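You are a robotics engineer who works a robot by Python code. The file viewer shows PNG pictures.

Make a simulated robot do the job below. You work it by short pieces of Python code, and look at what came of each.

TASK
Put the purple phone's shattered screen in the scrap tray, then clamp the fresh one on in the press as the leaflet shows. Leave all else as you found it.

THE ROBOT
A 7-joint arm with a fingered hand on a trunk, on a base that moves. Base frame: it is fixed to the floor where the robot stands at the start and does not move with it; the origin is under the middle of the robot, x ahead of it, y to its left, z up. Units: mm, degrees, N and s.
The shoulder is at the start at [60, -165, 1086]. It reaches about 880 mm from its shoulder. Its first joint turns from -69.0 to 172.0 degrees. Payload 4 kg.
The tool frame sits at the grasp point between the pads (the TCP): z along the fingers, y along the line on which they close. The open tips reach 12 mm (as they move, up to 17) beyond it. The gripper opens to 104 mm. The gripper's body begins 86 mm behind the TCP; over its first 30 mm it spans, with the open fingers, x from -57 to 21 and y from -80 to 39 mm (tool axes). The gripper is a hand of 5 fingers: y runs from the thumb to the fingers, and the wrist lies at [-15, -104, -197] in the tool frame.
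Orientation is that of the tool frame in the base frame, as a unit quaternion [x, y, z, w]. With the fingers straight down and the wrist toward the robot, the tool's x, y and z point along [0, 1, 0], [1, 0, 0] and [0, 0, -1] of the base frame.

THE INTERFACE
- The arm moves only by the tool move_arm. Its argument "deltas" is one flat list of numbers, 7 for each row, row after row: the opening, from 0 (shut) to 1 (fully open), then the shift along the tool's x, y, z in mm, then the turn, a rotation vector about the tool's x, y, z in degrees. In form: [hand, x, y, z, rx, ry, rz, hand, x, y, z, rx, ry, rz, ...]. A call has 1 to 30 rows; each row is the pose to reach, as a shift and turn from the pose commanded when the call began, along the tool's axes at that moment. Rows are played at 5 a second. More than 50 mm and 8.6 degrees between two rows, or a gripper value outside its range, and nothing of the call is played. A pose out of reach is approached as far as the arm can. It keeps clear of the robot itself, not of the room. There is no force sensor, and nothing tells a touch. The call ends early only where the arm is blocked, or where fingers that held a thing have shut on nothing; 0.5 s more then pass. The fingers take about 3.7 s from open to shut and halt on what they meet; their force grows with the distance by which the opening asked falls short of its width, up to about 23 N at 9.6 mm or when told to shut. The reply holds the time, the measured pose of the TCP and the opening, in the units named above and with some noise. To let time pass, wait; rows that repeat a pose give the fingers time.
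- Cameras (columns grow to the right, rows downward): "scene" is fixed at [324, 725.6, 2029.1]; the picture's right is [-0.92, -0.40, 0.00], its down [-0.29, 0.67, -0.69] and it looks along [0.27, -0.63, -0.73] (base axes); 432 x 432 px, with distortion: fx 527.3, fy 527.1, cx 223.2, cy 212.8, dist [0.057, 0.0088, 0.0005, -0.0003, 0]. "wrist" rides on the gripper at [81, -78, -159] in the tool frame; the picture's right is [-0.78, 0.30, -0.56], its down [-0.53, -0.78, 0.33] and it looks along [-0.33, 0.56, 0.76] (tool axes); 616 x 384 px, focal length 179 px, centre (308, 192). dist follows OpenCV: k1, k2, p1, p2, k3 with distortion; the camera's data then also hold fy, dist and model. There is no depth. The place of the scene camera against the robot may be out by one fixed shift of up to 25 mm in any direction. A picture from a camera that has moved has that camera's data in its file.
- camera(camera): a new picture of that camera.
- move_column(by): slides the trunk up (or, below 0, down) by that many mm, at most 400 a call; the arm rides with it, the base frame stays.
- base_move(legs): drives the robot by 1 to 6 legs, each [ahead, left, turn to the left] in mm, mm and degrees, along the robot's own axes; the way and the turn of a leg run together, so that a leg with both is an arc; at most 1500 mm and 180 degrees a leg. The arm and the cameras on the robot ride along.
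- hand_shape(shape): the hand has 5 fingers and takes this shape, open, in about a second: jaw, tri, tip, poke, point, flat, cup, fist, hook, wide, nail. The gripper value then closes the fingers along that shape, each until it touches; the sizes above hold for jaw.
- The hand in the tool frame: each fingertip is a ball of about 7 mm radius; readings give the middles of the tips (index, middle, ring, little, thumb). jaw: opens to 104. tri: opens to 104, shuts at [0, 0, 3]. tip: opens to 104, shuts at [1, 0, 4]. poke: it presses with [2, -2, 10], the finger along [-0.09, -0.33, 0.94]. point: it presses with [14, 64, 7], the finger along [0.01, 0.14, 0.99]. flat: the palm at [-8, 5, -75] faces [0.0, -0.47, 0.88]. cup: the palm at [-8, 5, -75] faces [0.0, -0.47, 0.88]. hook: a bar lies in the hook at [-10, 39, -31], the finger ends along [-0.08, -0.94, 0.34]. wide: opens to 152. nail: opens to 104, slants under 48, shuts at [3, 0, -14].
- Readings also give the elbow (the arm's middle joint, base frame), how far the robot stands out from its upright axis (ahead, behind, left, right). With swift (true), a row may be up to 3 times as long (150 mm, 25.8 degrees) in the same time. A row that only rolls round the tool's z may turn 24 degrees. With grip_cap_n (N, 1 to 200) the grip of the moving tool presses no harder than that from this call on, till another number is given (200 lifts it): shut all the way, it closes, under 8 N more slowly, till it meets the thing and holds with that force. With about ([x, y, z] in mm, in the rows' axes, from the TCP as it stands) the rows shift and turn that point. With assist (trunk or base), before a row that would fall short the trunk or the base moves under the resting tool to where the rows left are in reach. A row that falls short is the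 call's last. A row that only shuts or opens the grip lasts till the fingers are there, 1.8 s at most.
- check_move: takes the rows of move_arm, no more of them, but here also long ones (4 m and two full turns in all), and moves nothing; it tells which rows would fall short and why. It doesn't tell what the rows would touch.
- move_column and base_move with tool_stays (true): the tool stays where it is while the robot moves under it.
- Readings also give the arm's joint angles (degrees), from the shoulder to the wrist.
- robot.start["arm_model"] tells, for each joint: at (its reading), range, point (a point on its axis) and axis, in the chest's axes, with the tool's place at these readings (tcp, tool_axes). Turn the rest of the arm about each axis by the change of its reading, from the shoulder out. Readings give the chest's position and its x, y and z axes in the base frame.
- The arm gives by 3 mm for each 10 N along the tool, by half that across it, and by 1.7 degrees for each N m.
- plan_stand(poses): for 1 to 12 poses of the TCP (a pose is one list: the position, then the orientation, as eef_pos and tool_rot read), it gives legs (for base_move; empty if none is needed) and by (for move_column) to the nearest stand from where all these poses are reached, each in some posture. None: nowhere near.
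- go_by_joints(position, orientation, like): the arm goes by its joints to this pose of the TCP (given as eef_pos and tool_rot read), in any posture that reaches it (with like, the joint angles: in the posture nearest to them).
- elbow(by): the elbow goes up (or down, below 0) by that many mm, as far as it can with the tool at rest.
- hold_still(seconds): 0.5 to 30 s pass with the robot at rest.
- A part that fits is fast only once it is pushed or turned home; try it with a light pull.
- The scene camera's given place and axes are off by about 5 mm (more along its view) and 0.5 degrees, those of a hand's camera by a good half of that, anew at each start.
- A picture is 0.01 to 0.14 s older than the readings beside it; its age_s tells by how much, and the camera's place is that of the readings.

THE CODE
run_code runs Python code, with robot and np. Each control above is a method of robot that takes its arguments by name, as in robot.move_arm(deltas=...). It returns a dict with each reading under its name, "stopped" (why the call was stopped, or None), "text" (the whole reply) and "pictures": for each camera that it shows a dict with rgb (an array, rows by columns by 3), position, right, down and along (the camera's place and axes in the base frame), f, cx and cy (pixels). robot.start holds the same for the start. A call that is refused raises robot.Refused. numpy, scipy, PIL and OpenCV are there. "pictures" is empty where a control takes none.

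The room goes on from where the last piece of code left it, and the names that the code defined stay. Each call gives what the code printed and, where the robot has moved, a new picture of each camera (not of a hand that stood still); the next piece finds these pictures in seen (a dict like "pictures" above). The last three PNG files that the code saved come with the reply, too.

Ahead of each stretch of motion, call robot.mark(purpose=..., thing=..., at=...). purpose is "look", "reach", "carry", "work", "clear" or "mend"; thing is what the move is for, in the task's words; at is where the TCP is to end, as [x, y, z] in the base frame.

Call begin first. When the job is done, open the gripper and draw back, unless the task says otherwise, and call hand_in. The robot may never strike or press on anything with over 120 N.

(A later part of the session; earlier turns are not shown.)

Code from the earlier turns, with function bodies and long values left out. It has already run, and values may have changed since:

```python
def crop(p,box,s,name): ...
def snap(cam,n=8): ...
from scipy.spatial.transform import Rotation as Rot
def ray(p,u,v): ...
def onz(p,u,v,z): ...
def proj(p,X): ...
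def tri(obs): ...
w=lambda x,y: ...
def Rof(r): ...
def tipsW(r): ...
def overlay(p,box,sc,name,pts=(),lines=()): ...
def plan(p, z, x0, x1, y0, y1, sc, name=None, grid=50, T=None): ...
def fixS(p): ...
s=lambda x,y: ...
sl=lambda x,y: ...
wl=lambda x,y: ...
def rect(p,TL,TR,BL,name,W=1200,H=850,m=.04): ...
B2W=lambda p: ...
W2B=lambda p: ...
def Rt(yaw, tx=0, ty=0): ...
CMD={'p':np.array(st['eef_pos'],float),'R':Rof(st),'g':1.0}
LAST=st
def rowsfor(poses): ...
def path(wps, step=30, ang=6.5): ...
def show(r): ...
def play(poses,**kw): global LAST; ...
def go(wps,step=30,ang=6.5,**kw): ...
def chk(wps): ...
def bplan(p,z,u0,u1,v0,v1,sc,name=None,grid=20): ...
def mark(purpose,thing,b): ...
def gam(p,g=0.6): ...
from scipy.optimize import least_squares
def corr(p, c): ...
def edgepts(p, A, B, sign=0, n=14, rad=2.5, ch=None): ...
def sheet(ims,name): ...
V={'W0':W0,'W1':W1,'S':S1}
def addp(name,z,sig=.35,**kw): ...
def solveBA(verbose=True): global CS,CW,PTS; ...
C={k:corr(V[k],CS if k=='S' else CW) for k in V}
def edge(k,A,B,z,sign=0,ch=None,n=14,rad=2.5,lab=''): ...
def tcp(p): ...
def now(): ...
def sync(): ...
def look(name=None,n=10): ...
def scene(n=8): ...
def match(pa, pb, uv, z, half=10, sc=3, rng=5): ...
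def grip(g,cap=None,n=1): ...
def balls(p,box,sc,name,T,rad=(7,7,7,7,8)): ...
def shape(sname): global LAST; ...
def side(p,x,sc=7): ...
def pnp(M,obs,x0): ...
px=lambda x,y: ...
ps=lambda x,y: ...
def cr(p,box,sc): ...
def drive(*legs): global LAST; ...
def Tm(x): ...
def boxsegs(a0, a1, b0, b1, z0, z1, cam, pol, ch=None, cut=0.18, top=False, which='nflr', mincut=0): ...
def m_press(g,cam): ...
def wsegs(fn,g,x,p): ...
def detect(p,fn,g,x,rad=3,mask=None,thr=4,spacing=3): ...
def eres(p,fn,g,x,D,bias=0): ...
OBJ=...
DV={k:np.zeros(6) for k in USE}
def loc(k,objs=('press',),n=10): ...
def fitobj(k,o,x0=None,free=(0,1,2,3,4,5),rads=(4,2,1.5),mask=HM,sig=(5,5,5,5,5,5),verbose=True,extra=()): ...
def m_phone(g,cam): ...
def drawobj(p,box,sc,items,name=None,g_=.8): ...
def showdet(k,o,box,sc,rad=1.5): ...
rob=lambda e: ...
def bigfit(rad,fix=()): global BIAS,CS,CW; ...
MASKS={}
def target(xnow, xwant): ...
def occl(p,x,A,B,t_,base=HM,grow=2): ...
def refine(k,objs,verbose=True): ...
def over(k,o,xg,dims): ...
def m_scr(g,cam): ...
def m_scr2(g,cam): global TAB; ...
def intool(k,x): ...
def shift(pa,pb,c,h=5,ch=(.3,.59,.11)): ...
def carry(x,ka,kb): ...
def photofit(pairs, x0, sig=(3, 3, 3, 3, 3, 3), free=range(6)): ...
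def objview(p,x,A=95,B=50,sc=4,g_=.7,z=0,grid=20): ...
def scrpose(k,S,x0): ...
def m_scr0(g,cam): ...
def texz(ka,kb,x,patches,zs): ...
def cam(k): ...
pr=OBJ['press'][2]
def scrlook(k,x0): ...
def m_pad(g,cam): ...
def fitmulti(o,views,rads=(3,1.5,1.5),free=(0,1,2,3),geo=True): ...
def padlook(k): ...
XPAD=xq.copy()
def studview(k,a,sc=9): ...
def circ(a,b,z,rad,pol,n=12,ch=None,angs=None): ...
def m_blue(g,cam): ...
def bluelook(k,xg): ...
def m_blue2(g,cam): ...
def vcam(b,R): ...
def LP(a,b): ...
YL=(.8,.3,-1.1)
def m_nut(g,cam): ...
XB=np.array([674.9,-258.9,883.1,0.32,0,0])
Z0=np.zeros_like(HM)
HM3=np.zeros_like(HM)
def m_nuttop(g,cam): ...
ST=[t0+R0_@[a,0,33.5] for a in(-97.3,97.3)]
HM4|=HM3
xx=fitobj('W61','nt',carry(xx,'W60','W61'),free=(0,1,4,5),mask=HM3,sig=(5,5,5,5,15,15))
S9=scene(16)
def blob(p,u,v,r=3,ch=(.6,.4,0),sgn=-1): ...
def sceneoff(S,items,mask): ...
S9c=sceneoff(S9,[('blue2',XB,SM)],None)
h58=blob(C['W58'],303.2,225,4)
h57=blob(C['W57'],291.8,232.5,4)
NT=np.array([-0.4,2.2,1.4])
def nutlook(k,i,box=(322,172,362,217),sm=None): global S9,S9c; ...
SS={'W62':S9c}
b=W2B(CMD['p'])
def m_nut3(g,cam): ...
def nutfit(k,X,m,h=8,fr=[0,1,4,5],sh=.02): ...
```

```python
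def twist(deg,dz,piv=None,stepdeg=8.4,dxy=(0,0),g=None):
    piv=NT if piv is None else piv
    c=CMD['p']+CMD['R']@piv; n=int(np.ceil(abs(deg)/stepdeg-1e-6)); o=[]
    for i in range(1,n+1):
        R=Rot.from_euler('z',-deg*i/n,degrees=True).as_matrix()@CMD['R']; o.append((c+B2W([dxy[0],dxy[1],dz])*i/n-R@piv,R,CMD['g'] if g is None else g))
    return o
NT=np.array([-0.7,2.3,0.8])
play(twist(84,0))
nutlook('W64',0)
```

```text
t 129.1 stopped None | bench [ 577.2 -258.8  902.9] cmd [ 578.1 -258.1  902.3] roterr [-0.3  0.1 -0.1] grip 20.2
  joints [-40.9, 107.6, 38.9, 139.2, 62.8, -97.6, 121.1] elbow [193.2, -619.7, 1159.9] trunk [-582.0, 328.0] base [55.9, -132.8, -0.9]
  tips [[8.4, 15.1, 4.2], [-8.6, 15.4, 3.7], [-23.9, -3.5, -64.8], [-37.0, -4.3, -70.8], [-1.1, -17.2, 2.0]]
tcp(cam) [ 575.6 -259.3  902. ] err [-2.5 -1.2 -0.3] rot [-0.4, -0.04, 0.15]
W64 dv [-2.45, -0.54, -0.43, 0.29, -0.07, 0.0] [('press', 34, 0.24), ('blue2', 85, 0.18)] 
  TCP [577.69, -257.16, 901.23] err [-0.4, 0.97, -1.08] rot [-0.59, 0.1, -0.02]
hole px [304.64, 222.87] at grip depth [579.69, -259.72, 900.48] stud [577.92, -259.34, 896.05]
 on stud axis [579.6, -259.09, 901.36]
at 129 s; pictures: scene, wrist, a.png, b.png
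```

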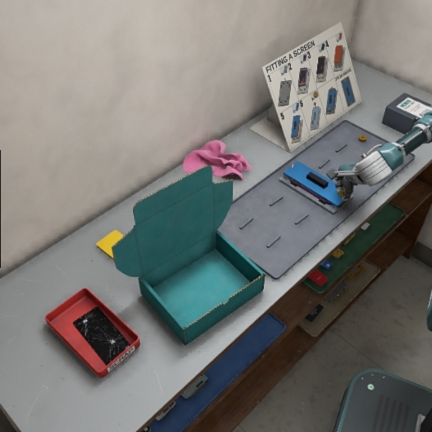

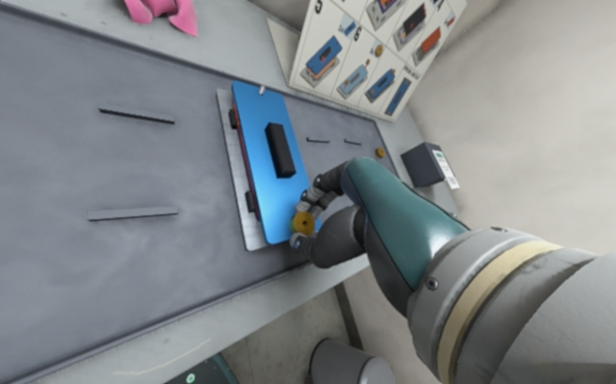

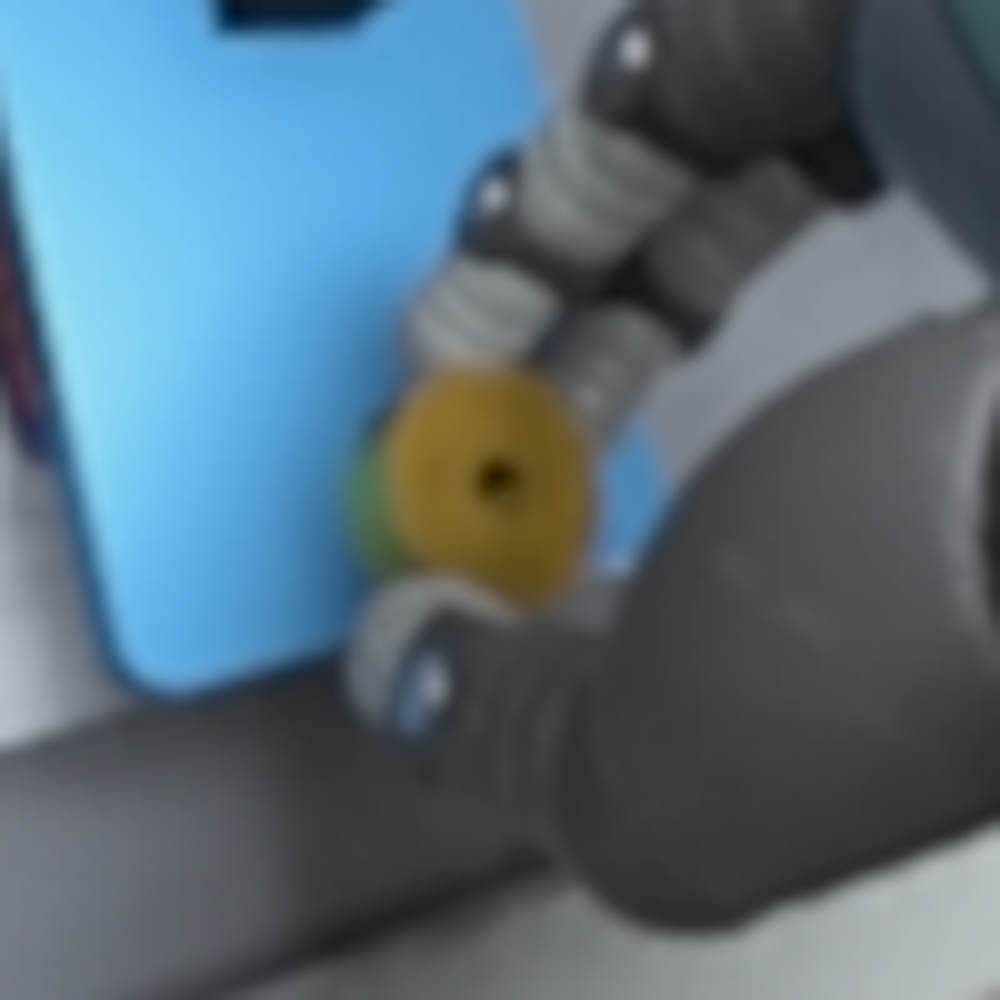

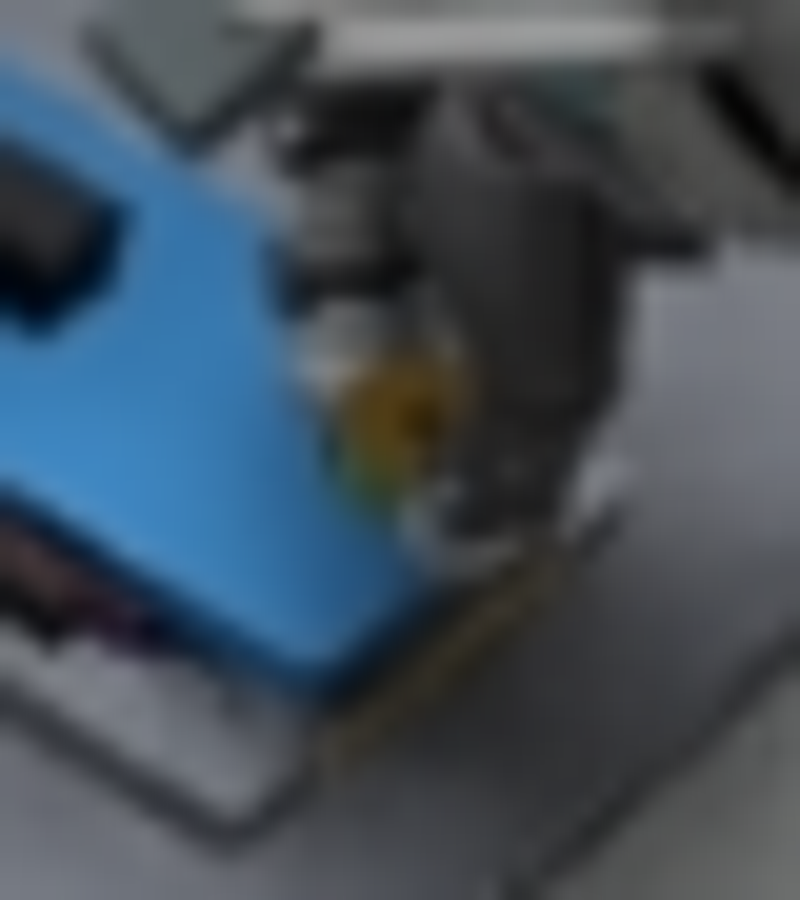

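```python
SM2=np.zeros((432,432),np.uint8); SM2[150:202,326:432]=1
for k in ('W62','W63','W64'): fitobj(SS[k],'blue2',XB,free=(0,1,3),mask=SM2,rads=(1.5,1.2))
b=W2B(CMD['p'])
go([(B2W(b+[0,0,-8]),None,0.0,2.0)])
nutlook('W65',0)
fitobj(SS['W65'],'blue2',XB,free=(0,1,3),mask=SM2,rads=(1.5,1.2)); print(LAST['text'])
```

```text
blue2 [674.69, -259.75, 883.1, 0.13, 0.0, 0.0] sd [0.57, 0.3, 0.37] n [40] med 0.15
blue2 [674.69, -259.77, 883.1, 0.2, 0.0, 0.0] sd [0.61, 0.3, 0.38] n [40] med 0.16
blue2 [674.94, -259.76, 883.1, 0.19, 0.0, 0.0] sd [0.66, 0.29, 0.35] n [39] med 0.16
t 130.1 stopped None | bench [ 577.9 -260.3  898.5] cmd [ 578.1 -258.1  894.3] roterr [-0.5  0.1 -0.1] grip 20.2
  joints [-41.3, 107.6, 38.5, 139.1, 62.1, -97.2, 121.3] elbow [196.1, -622.5, 1164.6] trunk [-582.0, 328.0] base [55.9, -132.8, -0.9]
  tips [[8.4, 15.1, 4.2], [-9.6, 15.2, 2.6], [-23.9, -3.5, -64.8], [-37.0, -4.3, -70.8], [-1.1, -17.2, 2.0]]
tcp(cam) [ 576.2 -259.6  900.2] err [-1.9 -1.5  5.8] rot [-0.68, 0.07, 0.01]
W65 dv [-2.67, 0.2, 0.53, 0.22, -0.06, 0.06] [('press', 33, 0.24), ('blue2', 84, 0.18)] 
  TCP [577.67, -257.82, 898.24] err [-0.43, 0.31, 3.94] rot [-0.84, 0.21, -0.09]
hole px [303.43, 224.25] at grip depth [578.5, -258.34, 897.51] stud [577.92, -259.34, 896.05]
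 on stud axis [578.63, -259.24, 896.25]
blue2 [674.87, -259.73, 883.1, 0.23, 0.0, 0.0] sd [0.67, 0.29, 0.35] n [40] med 0.15
time: 130.1
eef_pos: [443.1, -453.2, 898.5]
tool_rot: [0.967, 0.256, 0.008, 0.011]
grip_width: 20.2
shape: tri
fingertips: [[8.4, 15.1, 4.2], [-9.6, 15.2, 2.6], [-23.9, -3.5, -64.8], [-37.0, -4.3, -70.8], [-1.1, -17.2, 2.0]]
joint angles: [-41.3, 107.6, 38.5, 139.1, 62.1, -97.2, 121.3]
elbow: [196.1, -622.5, 1164.6]
joints allow a turn about the tool's z of: [60.0, -280.0]
trunk travel left (down, up): [-582.0, 328.0]
robot x, y, heading: [55.9, -132.8, -0.9]
stands out: [431.0, 240.0, 240.0, 564.0]
chest position: [54.2, -137.2, 1086.5]
chest axes: [[0.9999, -0.0134, -0.0001], [0.0134, 0.9999, 0.0037], [0.0001, -0.0037, 1.0]]
at 130 s; pictures: scene, wrist, a.png, b.png
```

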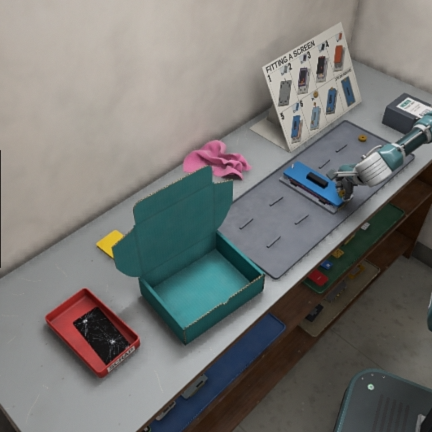

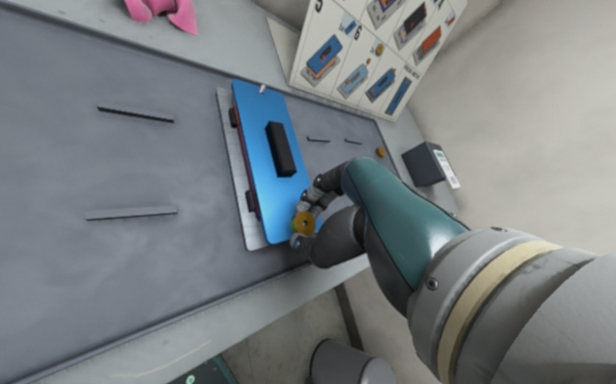

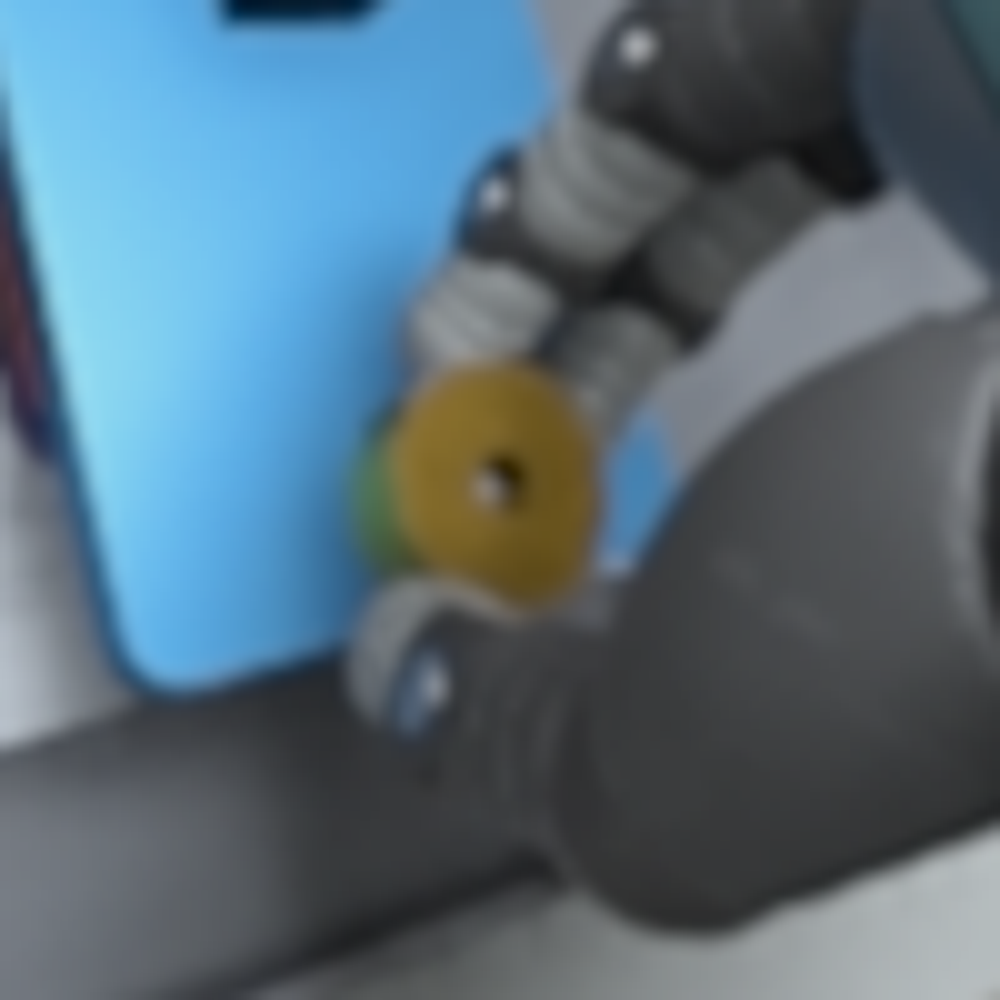

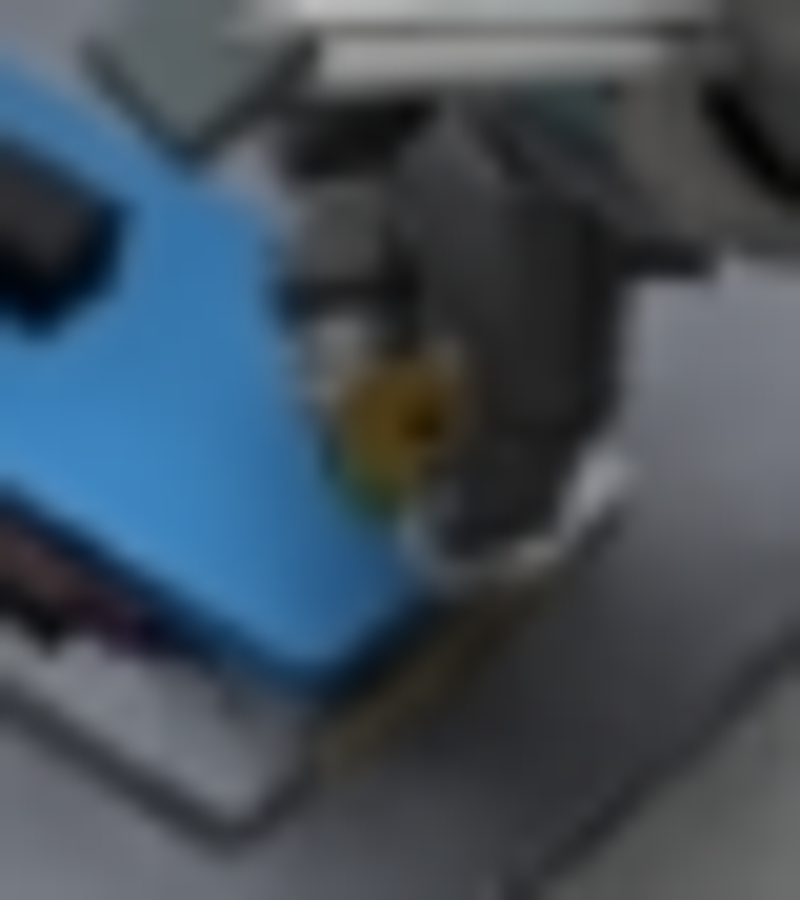

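```python
for d in (36,45,55,-150,-180,-200):
    r=robot.check_move(deltas=rowsfor(twist(d,0,stepdeg=10))); print(d,r['text'].split('\n')[0])
sheet([cr(gam(C[k],.8),(292,211,317,236),18) for k in('W63','W64','W65')],'a.png')
rect(C['W65'],LP(0,.5),LP(1,.5),LP(0,1),'b.png',W=1400,H=520,m=0.02)
sheet([studview('W65',97.3,12),studview('W57',97.3,12),studview('W50',-97.3,12),studview('W49',-97.3,12),studview('W56',-97.3,12)],'c.png')
```

```text
36 every row is in reach
45 every row is in reach
55 every row is in reach
-150 every row is in reach
-180 every row is in reach
-200 would fall short: row 19, 20 (row 19: joint 2, 7 at its end (1 is at the shoulder); short by 2.0 mm and 91.0 degrees; another posture of the arm reaches the last pose; with assist the robot looks for a place from which the rows are in reach)
at 130 s; pictures: scene, wrist, a.png, b.png, c.png
```

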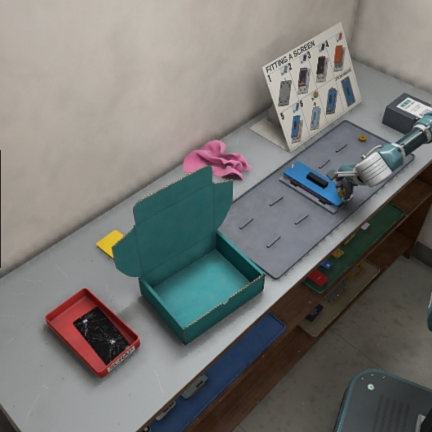

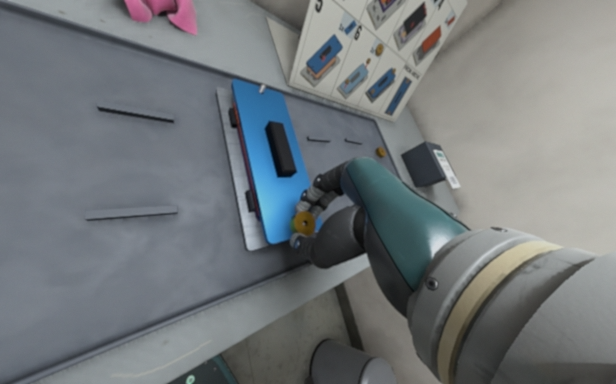

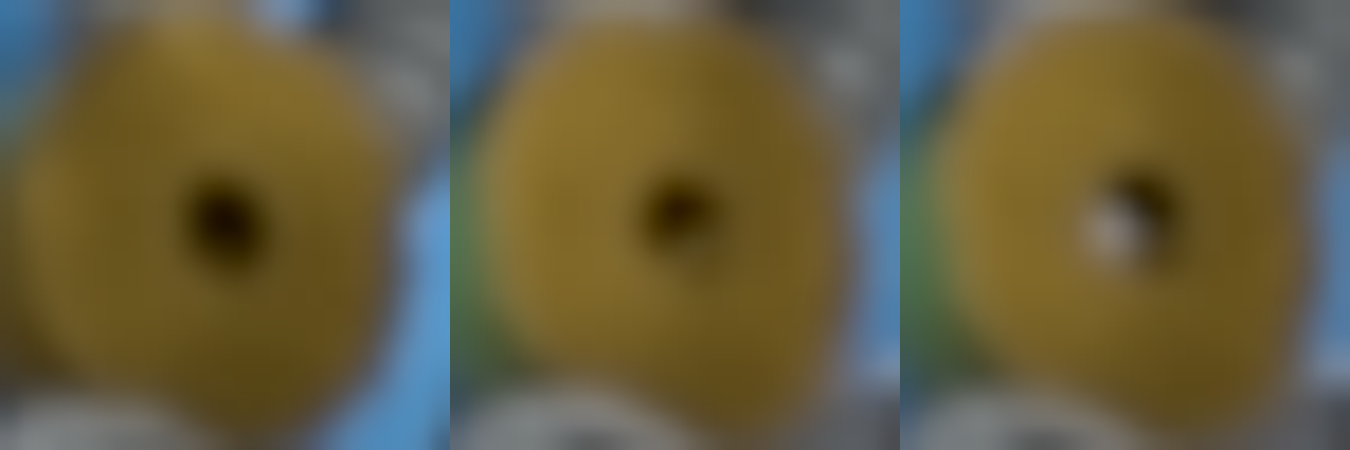

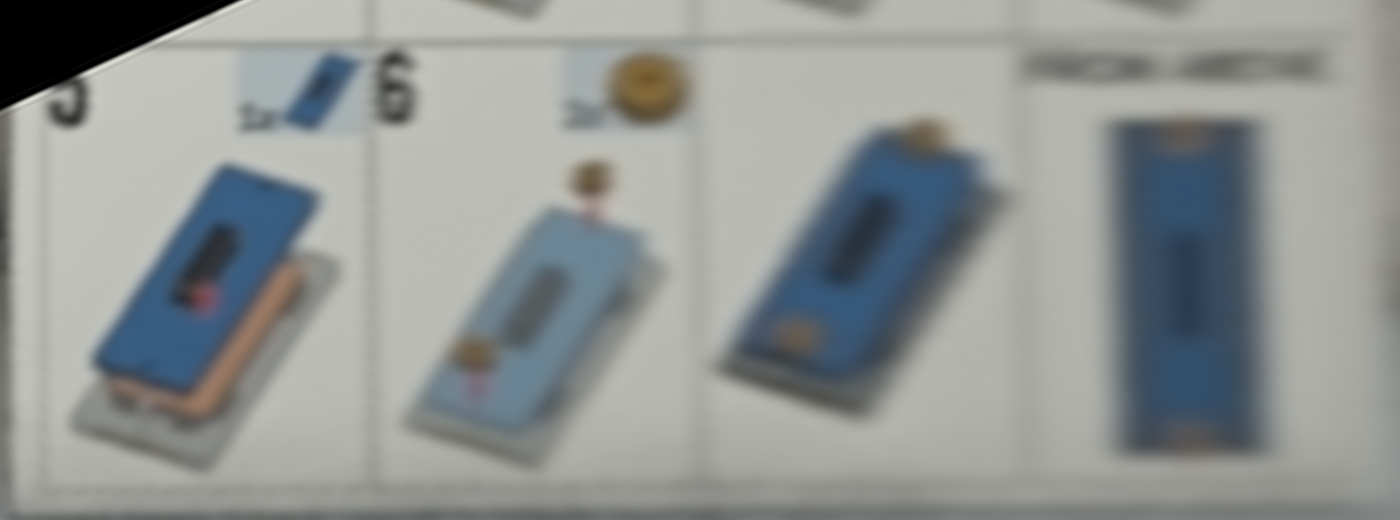

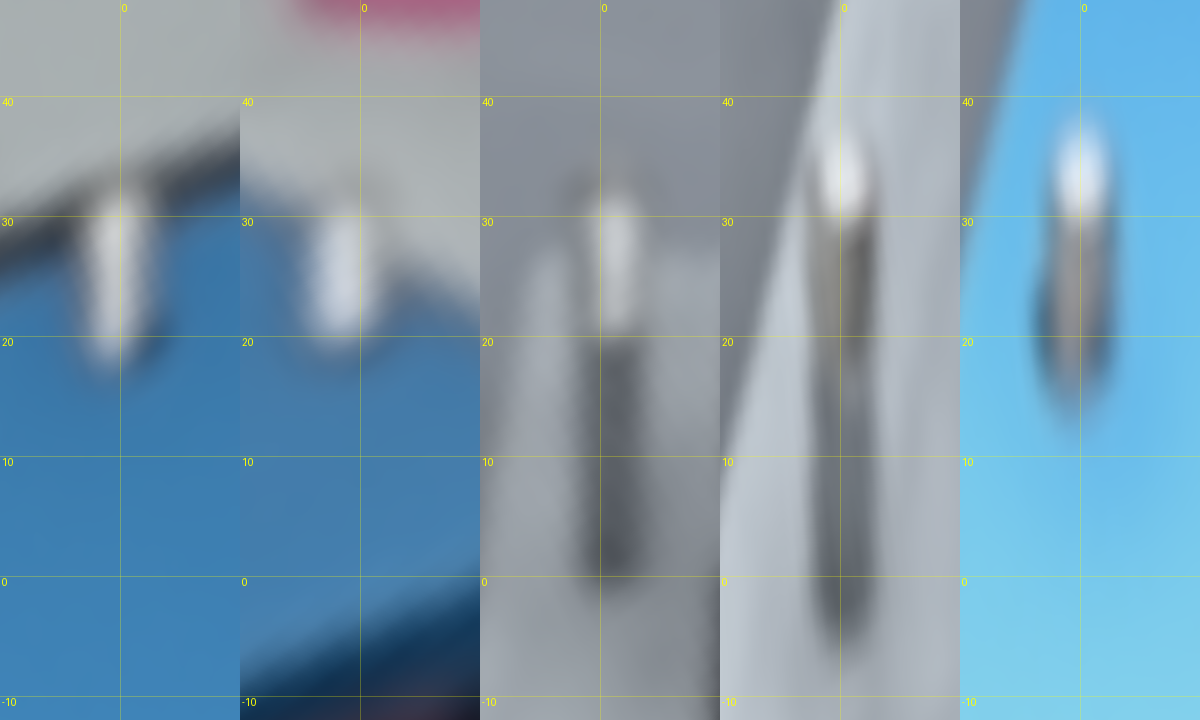

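```python
play(twist(50,-0.5))
nutlook('W66',0)
fitobj(SS['W66'],'blue2',XB,free=(0,1,3),mask=SM2,rads=(1.5,1.2))
sheet([cr(gam(C[k],.8),(287,206,322,241),13) for k in('W64','W65','W66')],'c.png')
```

```text
t 131.8 stopped None | bench [ 576.8 -259.4  898. ] cmd [ 580.1 -257.8  893.8] roterr [-0.4  0.1 -0. ] grip 21.0
  joints [-42.2, 130.9, 31.4, 122.1, 96.0, -97.2, 165.0] elbow [279.4, -550.6, 1244.3] trunk [-582.0, 328.0] base [55.9, -132.7, -0.9]
  tips [[7.3, 17.4, 3.2], [-9.3, 17.1, 3.2], [-23.9, -3.5, -64.8], [-37.0, -4.3, -70.8], [-0.4, -17.3, 2.3]]
tcp(cam) [ 576.6 -258.3  899. ] err [-3.5 -0.5  5.2] rot [-0.34, 0.22, 0.04]
W66 dv [-3.01, 1.25, -0.77, 0.29, -0.15, 0.35] [('press', 39, 0.44), ('blue2', 119, 0.25)] 
  TCP [579.58, -256.65, 897.26] err [-0.53, 1.15, 3.46] rot [-0.61, 0.62, 0.09]
hole px [303.63, 224.83] at grip depth [579.24, -257.17, 896.51] stud [577.92, -259.34, 896.05]
 on stud axis [577.57, -259.03, 892.98]
blue2 [674.78, -259.63, 883.1, 0.25, 0.0, 0.0] sd [0.64, 0.29, 0.34] n [39] med 0.15
at 132 s; pictures: scene, wrist, a.png, b.png, c.png
```

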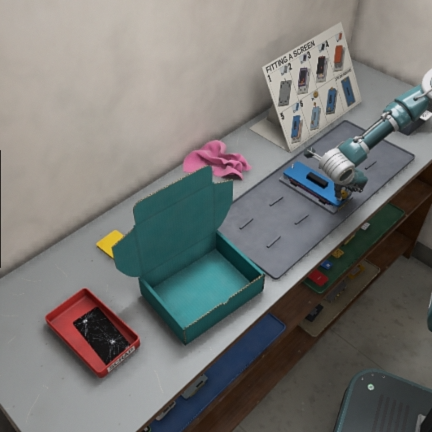

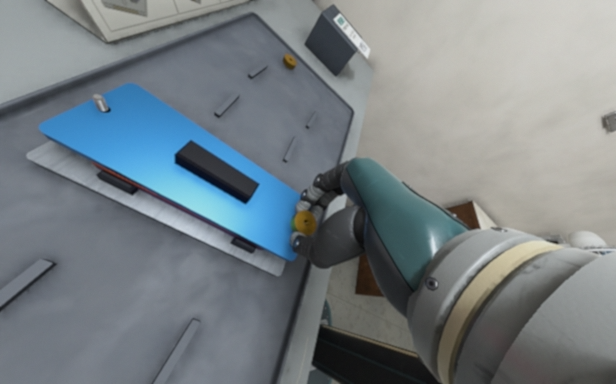

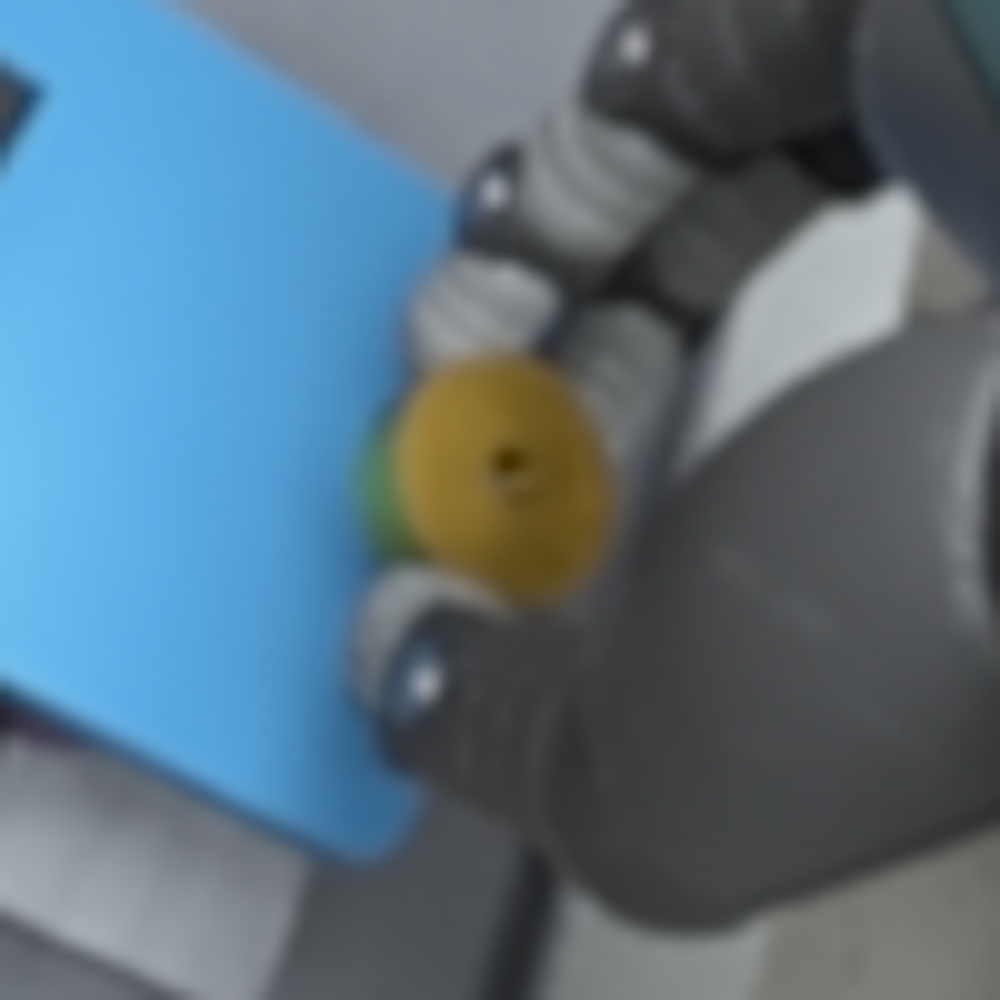

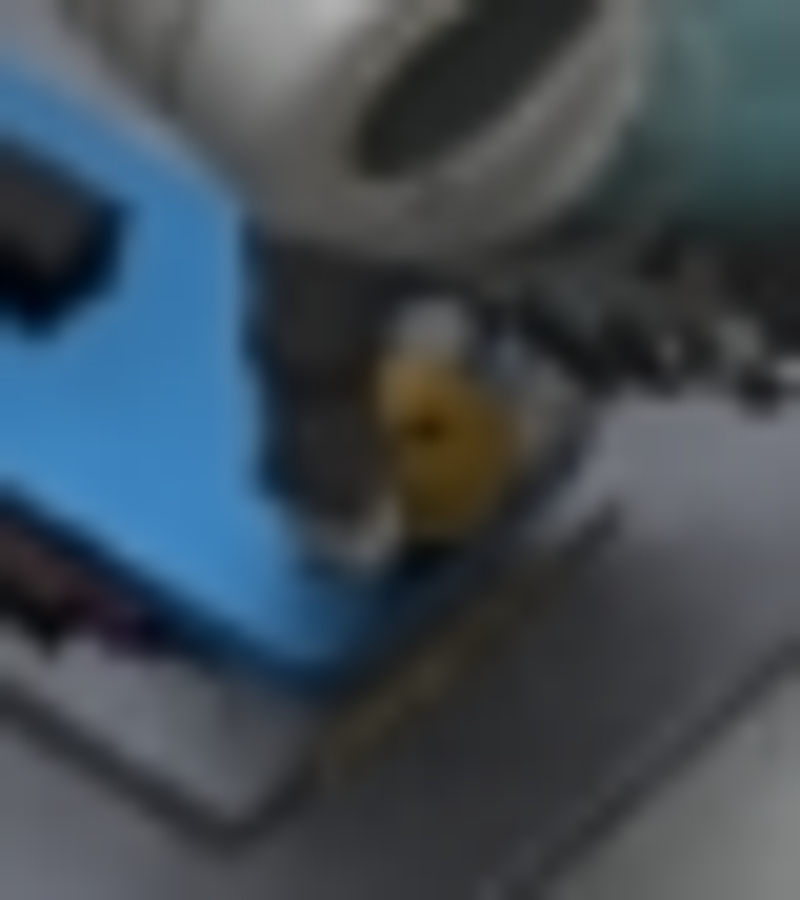

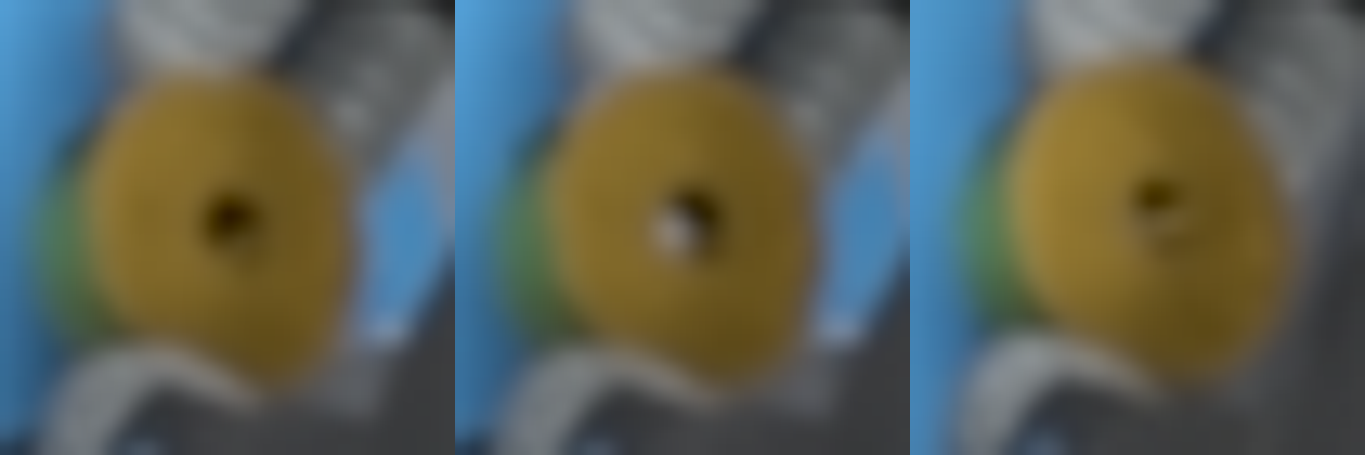

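```python
def m_nut4(g,cam):
    r,h,rh=g; o=[]
    for i in range(24):
        t=np.radians(15*i); n=np.array([np.cos(t),np.sin(t),0]); e=np.array([-n[1],n[0],0]); c=r*n
        o.append((list(c-e),list(c+e),list(n),-1,(1.,-.3,-.7)))
    return o
OBJ['n4']=[m_nut4,np.array([13.5,12,2.5]),xx.copy()]
def nuth(k,i,z0):
    xb=fitobj(k,'blue2',XB,mask=HM4); xp=fitobj(k,'press',pr,mask=MASKS[k,'press'])
    t,R=Tm(xb); a=(-97.3,97.3)[i]; x=np.r_[t+R@[a,0,z0-883.1],0,0,0]
    OBJ['n4'][2]=x; g,x=fitmulti('n4',[(C[k],HM3)],free=(0,1))
    uv=proj(C[k],B2W(x[:3]))[0]; o=R.T@(W2B(C[k]['position'])-t); d=R.T@(x[:3]-W2B(C[k]['position'])); s_=(np.array([a,0])-o[:2])@d[:2]/(d[:2]@d[:2])
    print(k,'px',uv.round(2).tolist(),'top centre in plate frame',(o+s_*d).round(2).tolist()); return x
for k,z0 in (('W62',908),('W63',908),('W64',901),('W65',898),('W66',898)): x=nuth(k,0,z0)
drawobj(C['W66'],(10,70,350,290),4,[('blue2',XB,(255,255,0)),('press',pr,(255,0,0)),('n4',x,(0,255,0))],'a.png')
sheet([drawobj(SS[k],(333,183,355,205),20,[('n4',np.r_[ST[0][:2],z,0,0,0],(0,255,0)),('n4',np.r_[ST[0][:2],z-12,0,0,0],(255,0,0))]) for k,z in(('W63',908),('W65',898),('W66',898))],'b.png')
```

```text
blue2 [674.1, -260.86, 882.19, -1.28, 1.4, -3.82] sd [3.71, 1.96, 4.59, 1.59, 3.44, 3.0] n [15] med 0.05
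press [675.33, -258.57, 862.2, 0.35, 0.1, -0.47] sd [0.49, 0.86, 3.99, 0.73, 2.37, 1.54] n [22] med 0.05
n4 [13.47, 12.0, 2.5] [576.79, -259.9, 909.4, 0.0, 0.0, 0.0] sd [0.11, 4.0, 4.0, 0.16, 0.14] [(19, 0.21)]
W62 px [303.91, 223.61] top centre in plate frame [-96.91, -2.73, 23.35]
blue2 [674.21, -260.48, 882.34, -0.99, 1.23, -3.5] sd [3.73, 1.95, 4.58, 1.57, 3.45, 2.96] n [15] med 0.06
press [675.06, -258.73, 862.14, 0.21, 0.36, -0.96] sd [0.5, 0.86, 4.0, 0.73, 2.35, 1.54] n [21] med 0.05
n4 [13.66, 12.0, 2.5] [576.63, -259.67, 909.27, 0.0, 0.0, 0.0] sd [0.11, 4.0, 4.0, 0.18, 0.15] [(18, 0.23)]
W63 px [304.17, 223.54] top centre in plate frame [-97.01, -2.24, 23.27]
blue2 [674.75, -258.94, 883.49, 0.05, 0.55, -0.15] sd [0.19, 0.22, 0.36, 0.1, 0.17, 0.29] n [84] med 0.06
press [675.51, -258.68, 863.74, 0.17, 0.49, -2.14] sd [0.37, 0.45, 2.36, 0.22, 0.64, 3.31] n [34] med 0.05
n4 [13.4, 12.0, 2.5] [578.99, -258.14, 902.33, 0.0, 0.0, 0.0] sd [0.08, 4.0, 4.0, 0.13, 0.11] [(19, 0.18)]
W64 px [304.59, 223.35] top centre in plate frame [-95.84, 0.23, 17.08]
blue2 [674.78, -258.9, 883.53, 0.07, 0.53, -0.12] sd [0.19, 0.23, 0.35, 0.1, 0.17, 0.29] n [83] med 0.06
press [675.61, -258.78, 863.4, 0.28, 0.27, -2.03] sd [0.37, 0.45, 2.33, 0.22, 0.66, 3.28] n [34] med 0.05
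n4 [13.46, 12.0, 2.5] [579.0, -259.64, 899.33, 0.0, 0.0, 0.0] sd [0.09, 4.0, 4.0, 0.14, 0.12] [(19, 0.27)]
W65 px [305.19, 223.19] top centre in plate frame [-96.06, 0.2, 16.09]
blue2 [675.16, -258.94, 883.52, 0.18, 0.55, 0.11] sd [0.1, 0.12, 0.25, 0.07, 0.12, 0.17] n [119] med 0.15
press [676.67, -258.62, 863.0, 0.24, 0.48, -1.49] sd [1.8, 0.18, 2.27, 0.37, 2.02, 2.96] n [38] med 0.05
n4 [13.57, 12.0, 2.5] [579.08, -259.29, 899.35, 0.0, 0.0, 0.0] sd [0.08, 4.0, 4.0, 0.11, 0.12] [(21, 0.11)]
W66 px [305.79, 222.59] top centre in plate frame [-96.66, -0.55, 13.98]
at 132 s; pictures: a.png, b.png
```

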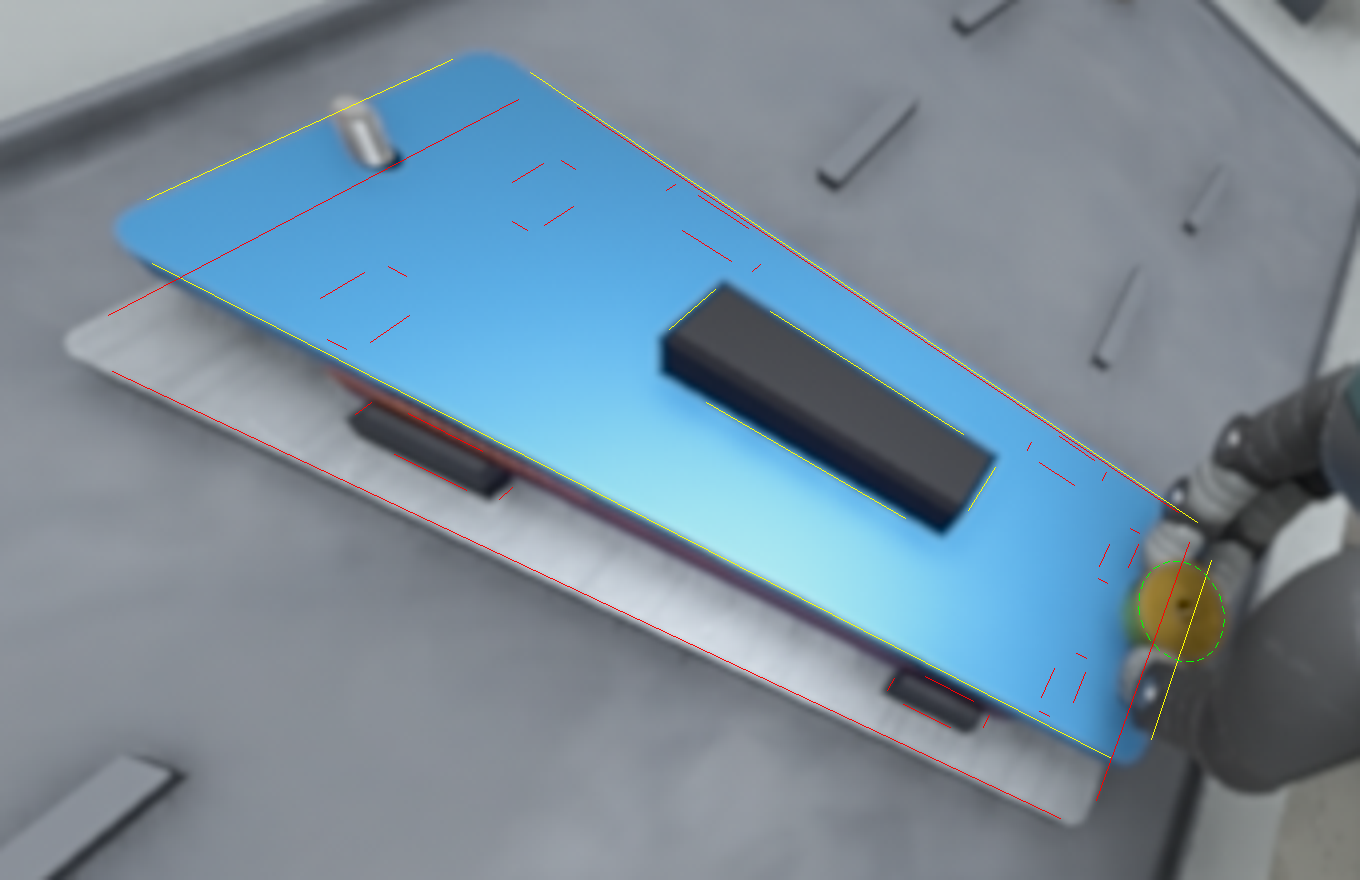

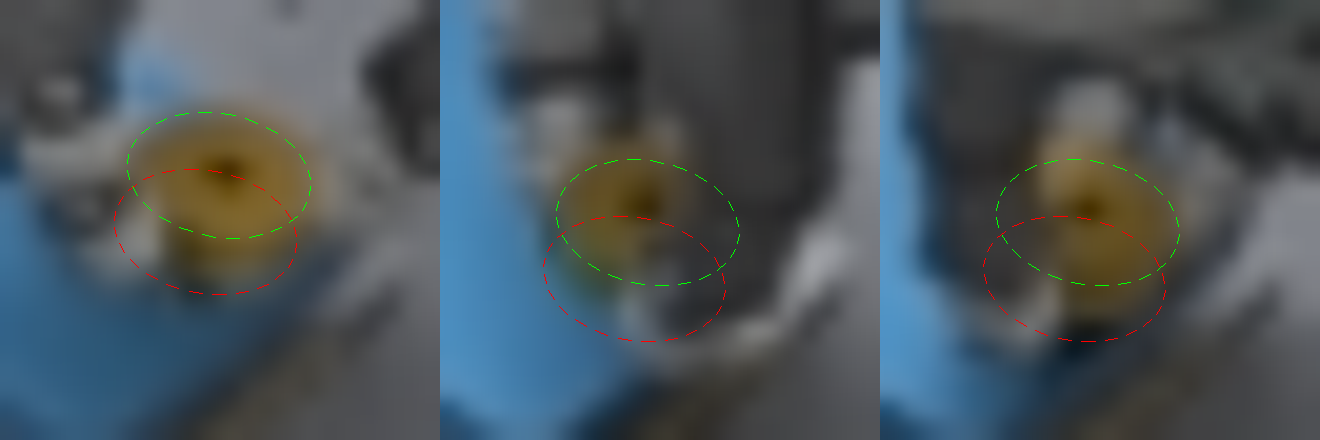

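```python
def sideview(k,c,e,zr=(845,905),w=30,sc=8,g_=.7):
    p=C[k] if isinstance(k,str) else k; c=np.array([c[0],c[1],0.])
    if e is None:
        o=W2B(p['position'])-c; n=o[:2]/np.linalg.norm(o[:2]); e=np.array([n[1],-n[0],0])
    return plan(gam(p,g_),0,zr[0],zr[1],-w,w,sc,None,10,T=lambda P:B2W(c+P[:,1:2]*np.array(e)+P[:,0:1]*np.array([0,0,1.])))
t0,R0_=Tm(pr); c=t0+R0_@[0,-51.9,0]
for k in('W58','W59','W60'):
    MASKS[k,'press']=occl(C[k],XB,107.3,38.2,8,base=Z0,grow=1)|occl(C[k],XPAD,81.5,37.8,6,base=Z0,grow=1); refine(k,['press','blue2'])
sheet([sideview(k,c,[-1,0,0],(840,880),15,10) for k in('W44','W50','W57','W58')],'a.png')
ob=[(C['W50'],268+(883-585)/9,298+287/9)]
sheet([cr(gam(C['W66'],.7),(278,49,302,73),24),cr(gam(C['W65'],.7),(368,141,392,165),24)],'b.png')
sheet([sideview(k,[712,-566.3],None,(835,885),20,9) for k in('W66','W65',SS['W65'])],'c.png')
for k in ('W66','W65'):
    o=W2B(C[k]['position'])-[712,-566,860]; print(k,o,np.degrees(np.arctan2(o[2],np.hypot(*o[:2]))))
```

```text
W58 dv [-0.38, -2.1, -0.42, -0.07, -0.16, 0.06] [('press', 36, 0.07), ('blue2', 39, 0.14)] 
  TCP [631.67, -566.35, 868.26] err [51.56, -308.55, -25.54] rot [1.19, 2.28, -134.07]
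W59 dv [-0.45, -1.28, 0.9, -0.08, -0.05, -0.03] [('press', 36, 0.06), ('blue2', 37, 0.19)] 
  TCP [632.0, -566.95, 867.23] err [51.89, -309.15, -26.57] rot [1.21, 2.32, -133.98]
W60 dv [-0.36, -2.25, -0.03, -0.11, -0.13, 0.06] [('press', 35, 0.07), ('blue2', 49, 0.13)] 
  TCP [631.86, -567.21, 881.87] err [51.75, -309.41, -11.94] rot [1.17, 2.28, -134.06]
W66 [-57.7 392.7 195.5] 26.224192923662237
W65 [-150.3  420.3  195.6] 23.66494698040356
at 132 s; pictures: a.png, b.png, c.png
```

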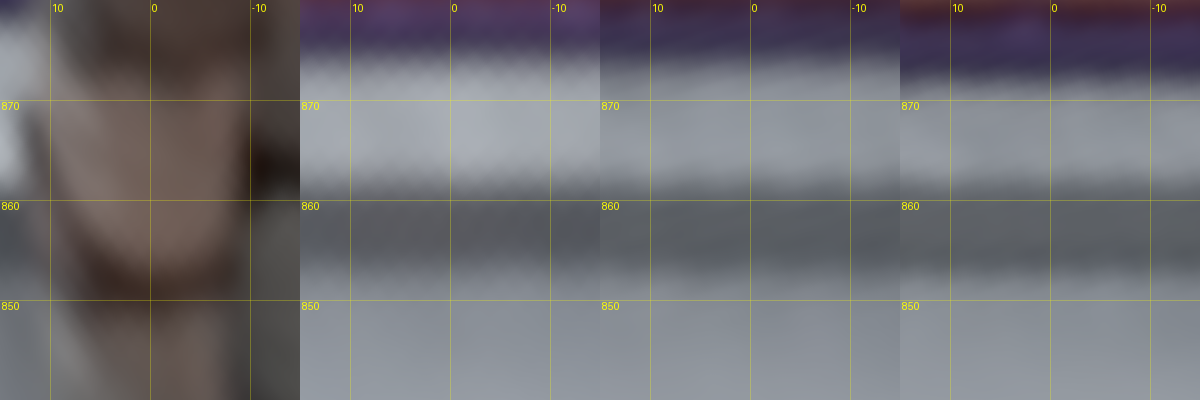

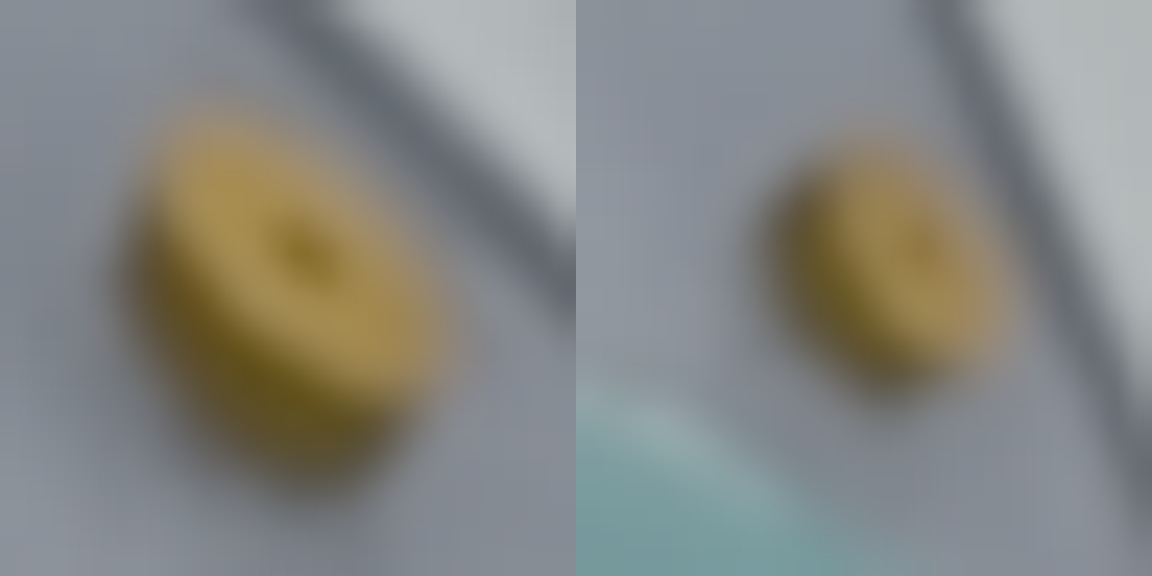

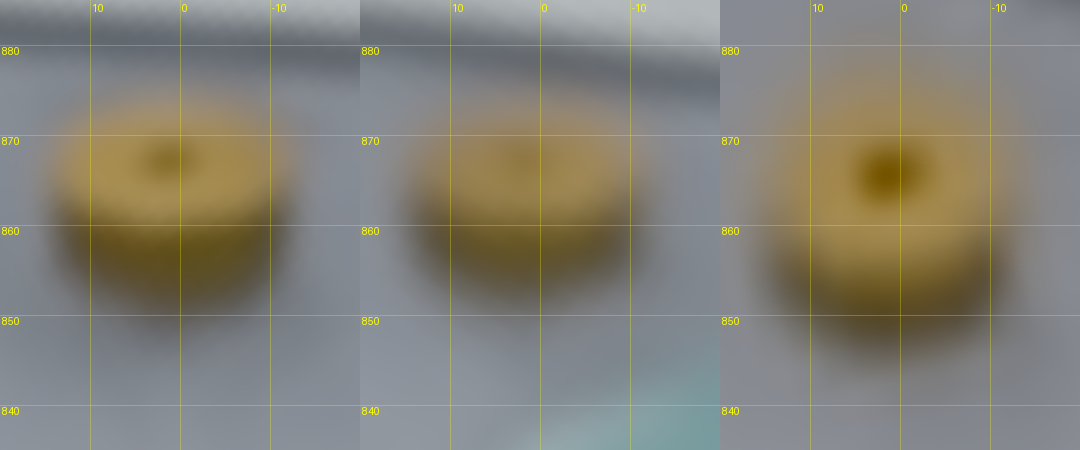

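```python
b=W2B(CMD['p'])
mark('work','first nut',[578.8,-258.3,901])
go([(B2W([b[0]-1.3,b[1]-0.5,901.0]),None,0.0,2.5)])
nutlook('W67',0); x=nuth('W67',0,899)
sheet([cr(gam(C[k],.8),(275,195,335,265),10) for k in('W66','W67')],'c.png')
sheet([drawobj(SS[k],(333,183,355,205),24,[('n4',np.r_[ST[0][:2],z,0,0,0],(0,255,0))]) for k,z in(('W66',898),('W67',898))],'b.png')
```

```text
t 132.7 stopped None | bench [ 577.7 -259.1  900.6] cmd [ 578.8 -258.3  901. ] roterr [-0.3 -0.   0.1] grip 20.5
  joints [-41.6, 130.9, 31.4, 122.4, 96.5, -97.5, 165.0] elbow [273.7, -554.1, 1249.2] trunk [-582.0, 328.0] base [56.0, -132.8, -0.9]
  tips [[8.5, 17.0, 3.9], [-9.4, 16.5, 3.0], [-23.9, -3.5, -64.8], [-37.0, -4.3, -70.8], [0.7, -18.2, 2.2]]
tcp(cam) [ 576.1 -258.7  900.7] err [-2.7 -0.4 -0.3] rot [-0.34, -0.07, 0.12]
W67 dv [-3.29, 1.6, -0.65, 0.3, -0.03, 0.31] [('press', 39, 0.29), ('blue2', 103, 0.24)] 
  TCP [578.72, -256.91, 898.82] err [-0.09, 1.39, -2.18] rot [-0.67, 0.21, 0.18]
hole px [304.2, 221.54] at grip depth [579.06, -261.16, 898.08] stud [577.92, -259.34, 896.05]
 on stud axis [579.47, -260.68, 898.93]
blue2 [674.88, -259.1, 883.07, 0.14, 0.75, -0.07] sd [0.1, 0.12, 0.25, 0.07, 0.12, 0.17] n [119] med 0.15
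press [675.94, -258.9, 862.04, 0.3, 0.16, -1.44] sd [0.3, 0.1, 2.15, 0.09, 0.44, 2.95] n [39] med 0.05
n4 [13.58, 12.0, 2.5] [579.26, -258.64, 900.23, 0.0, 0.0, 0.0] sd [0.09, 4.0, 4.0, 0.11, 0.14] [(19, 0.19)]
W67 px [304.43, 223.0] top centre in plate frame [-96.8, -0.43, 13.86]
at 133 s; pictures: scene, wrist, a.png, c.png, b.png
```

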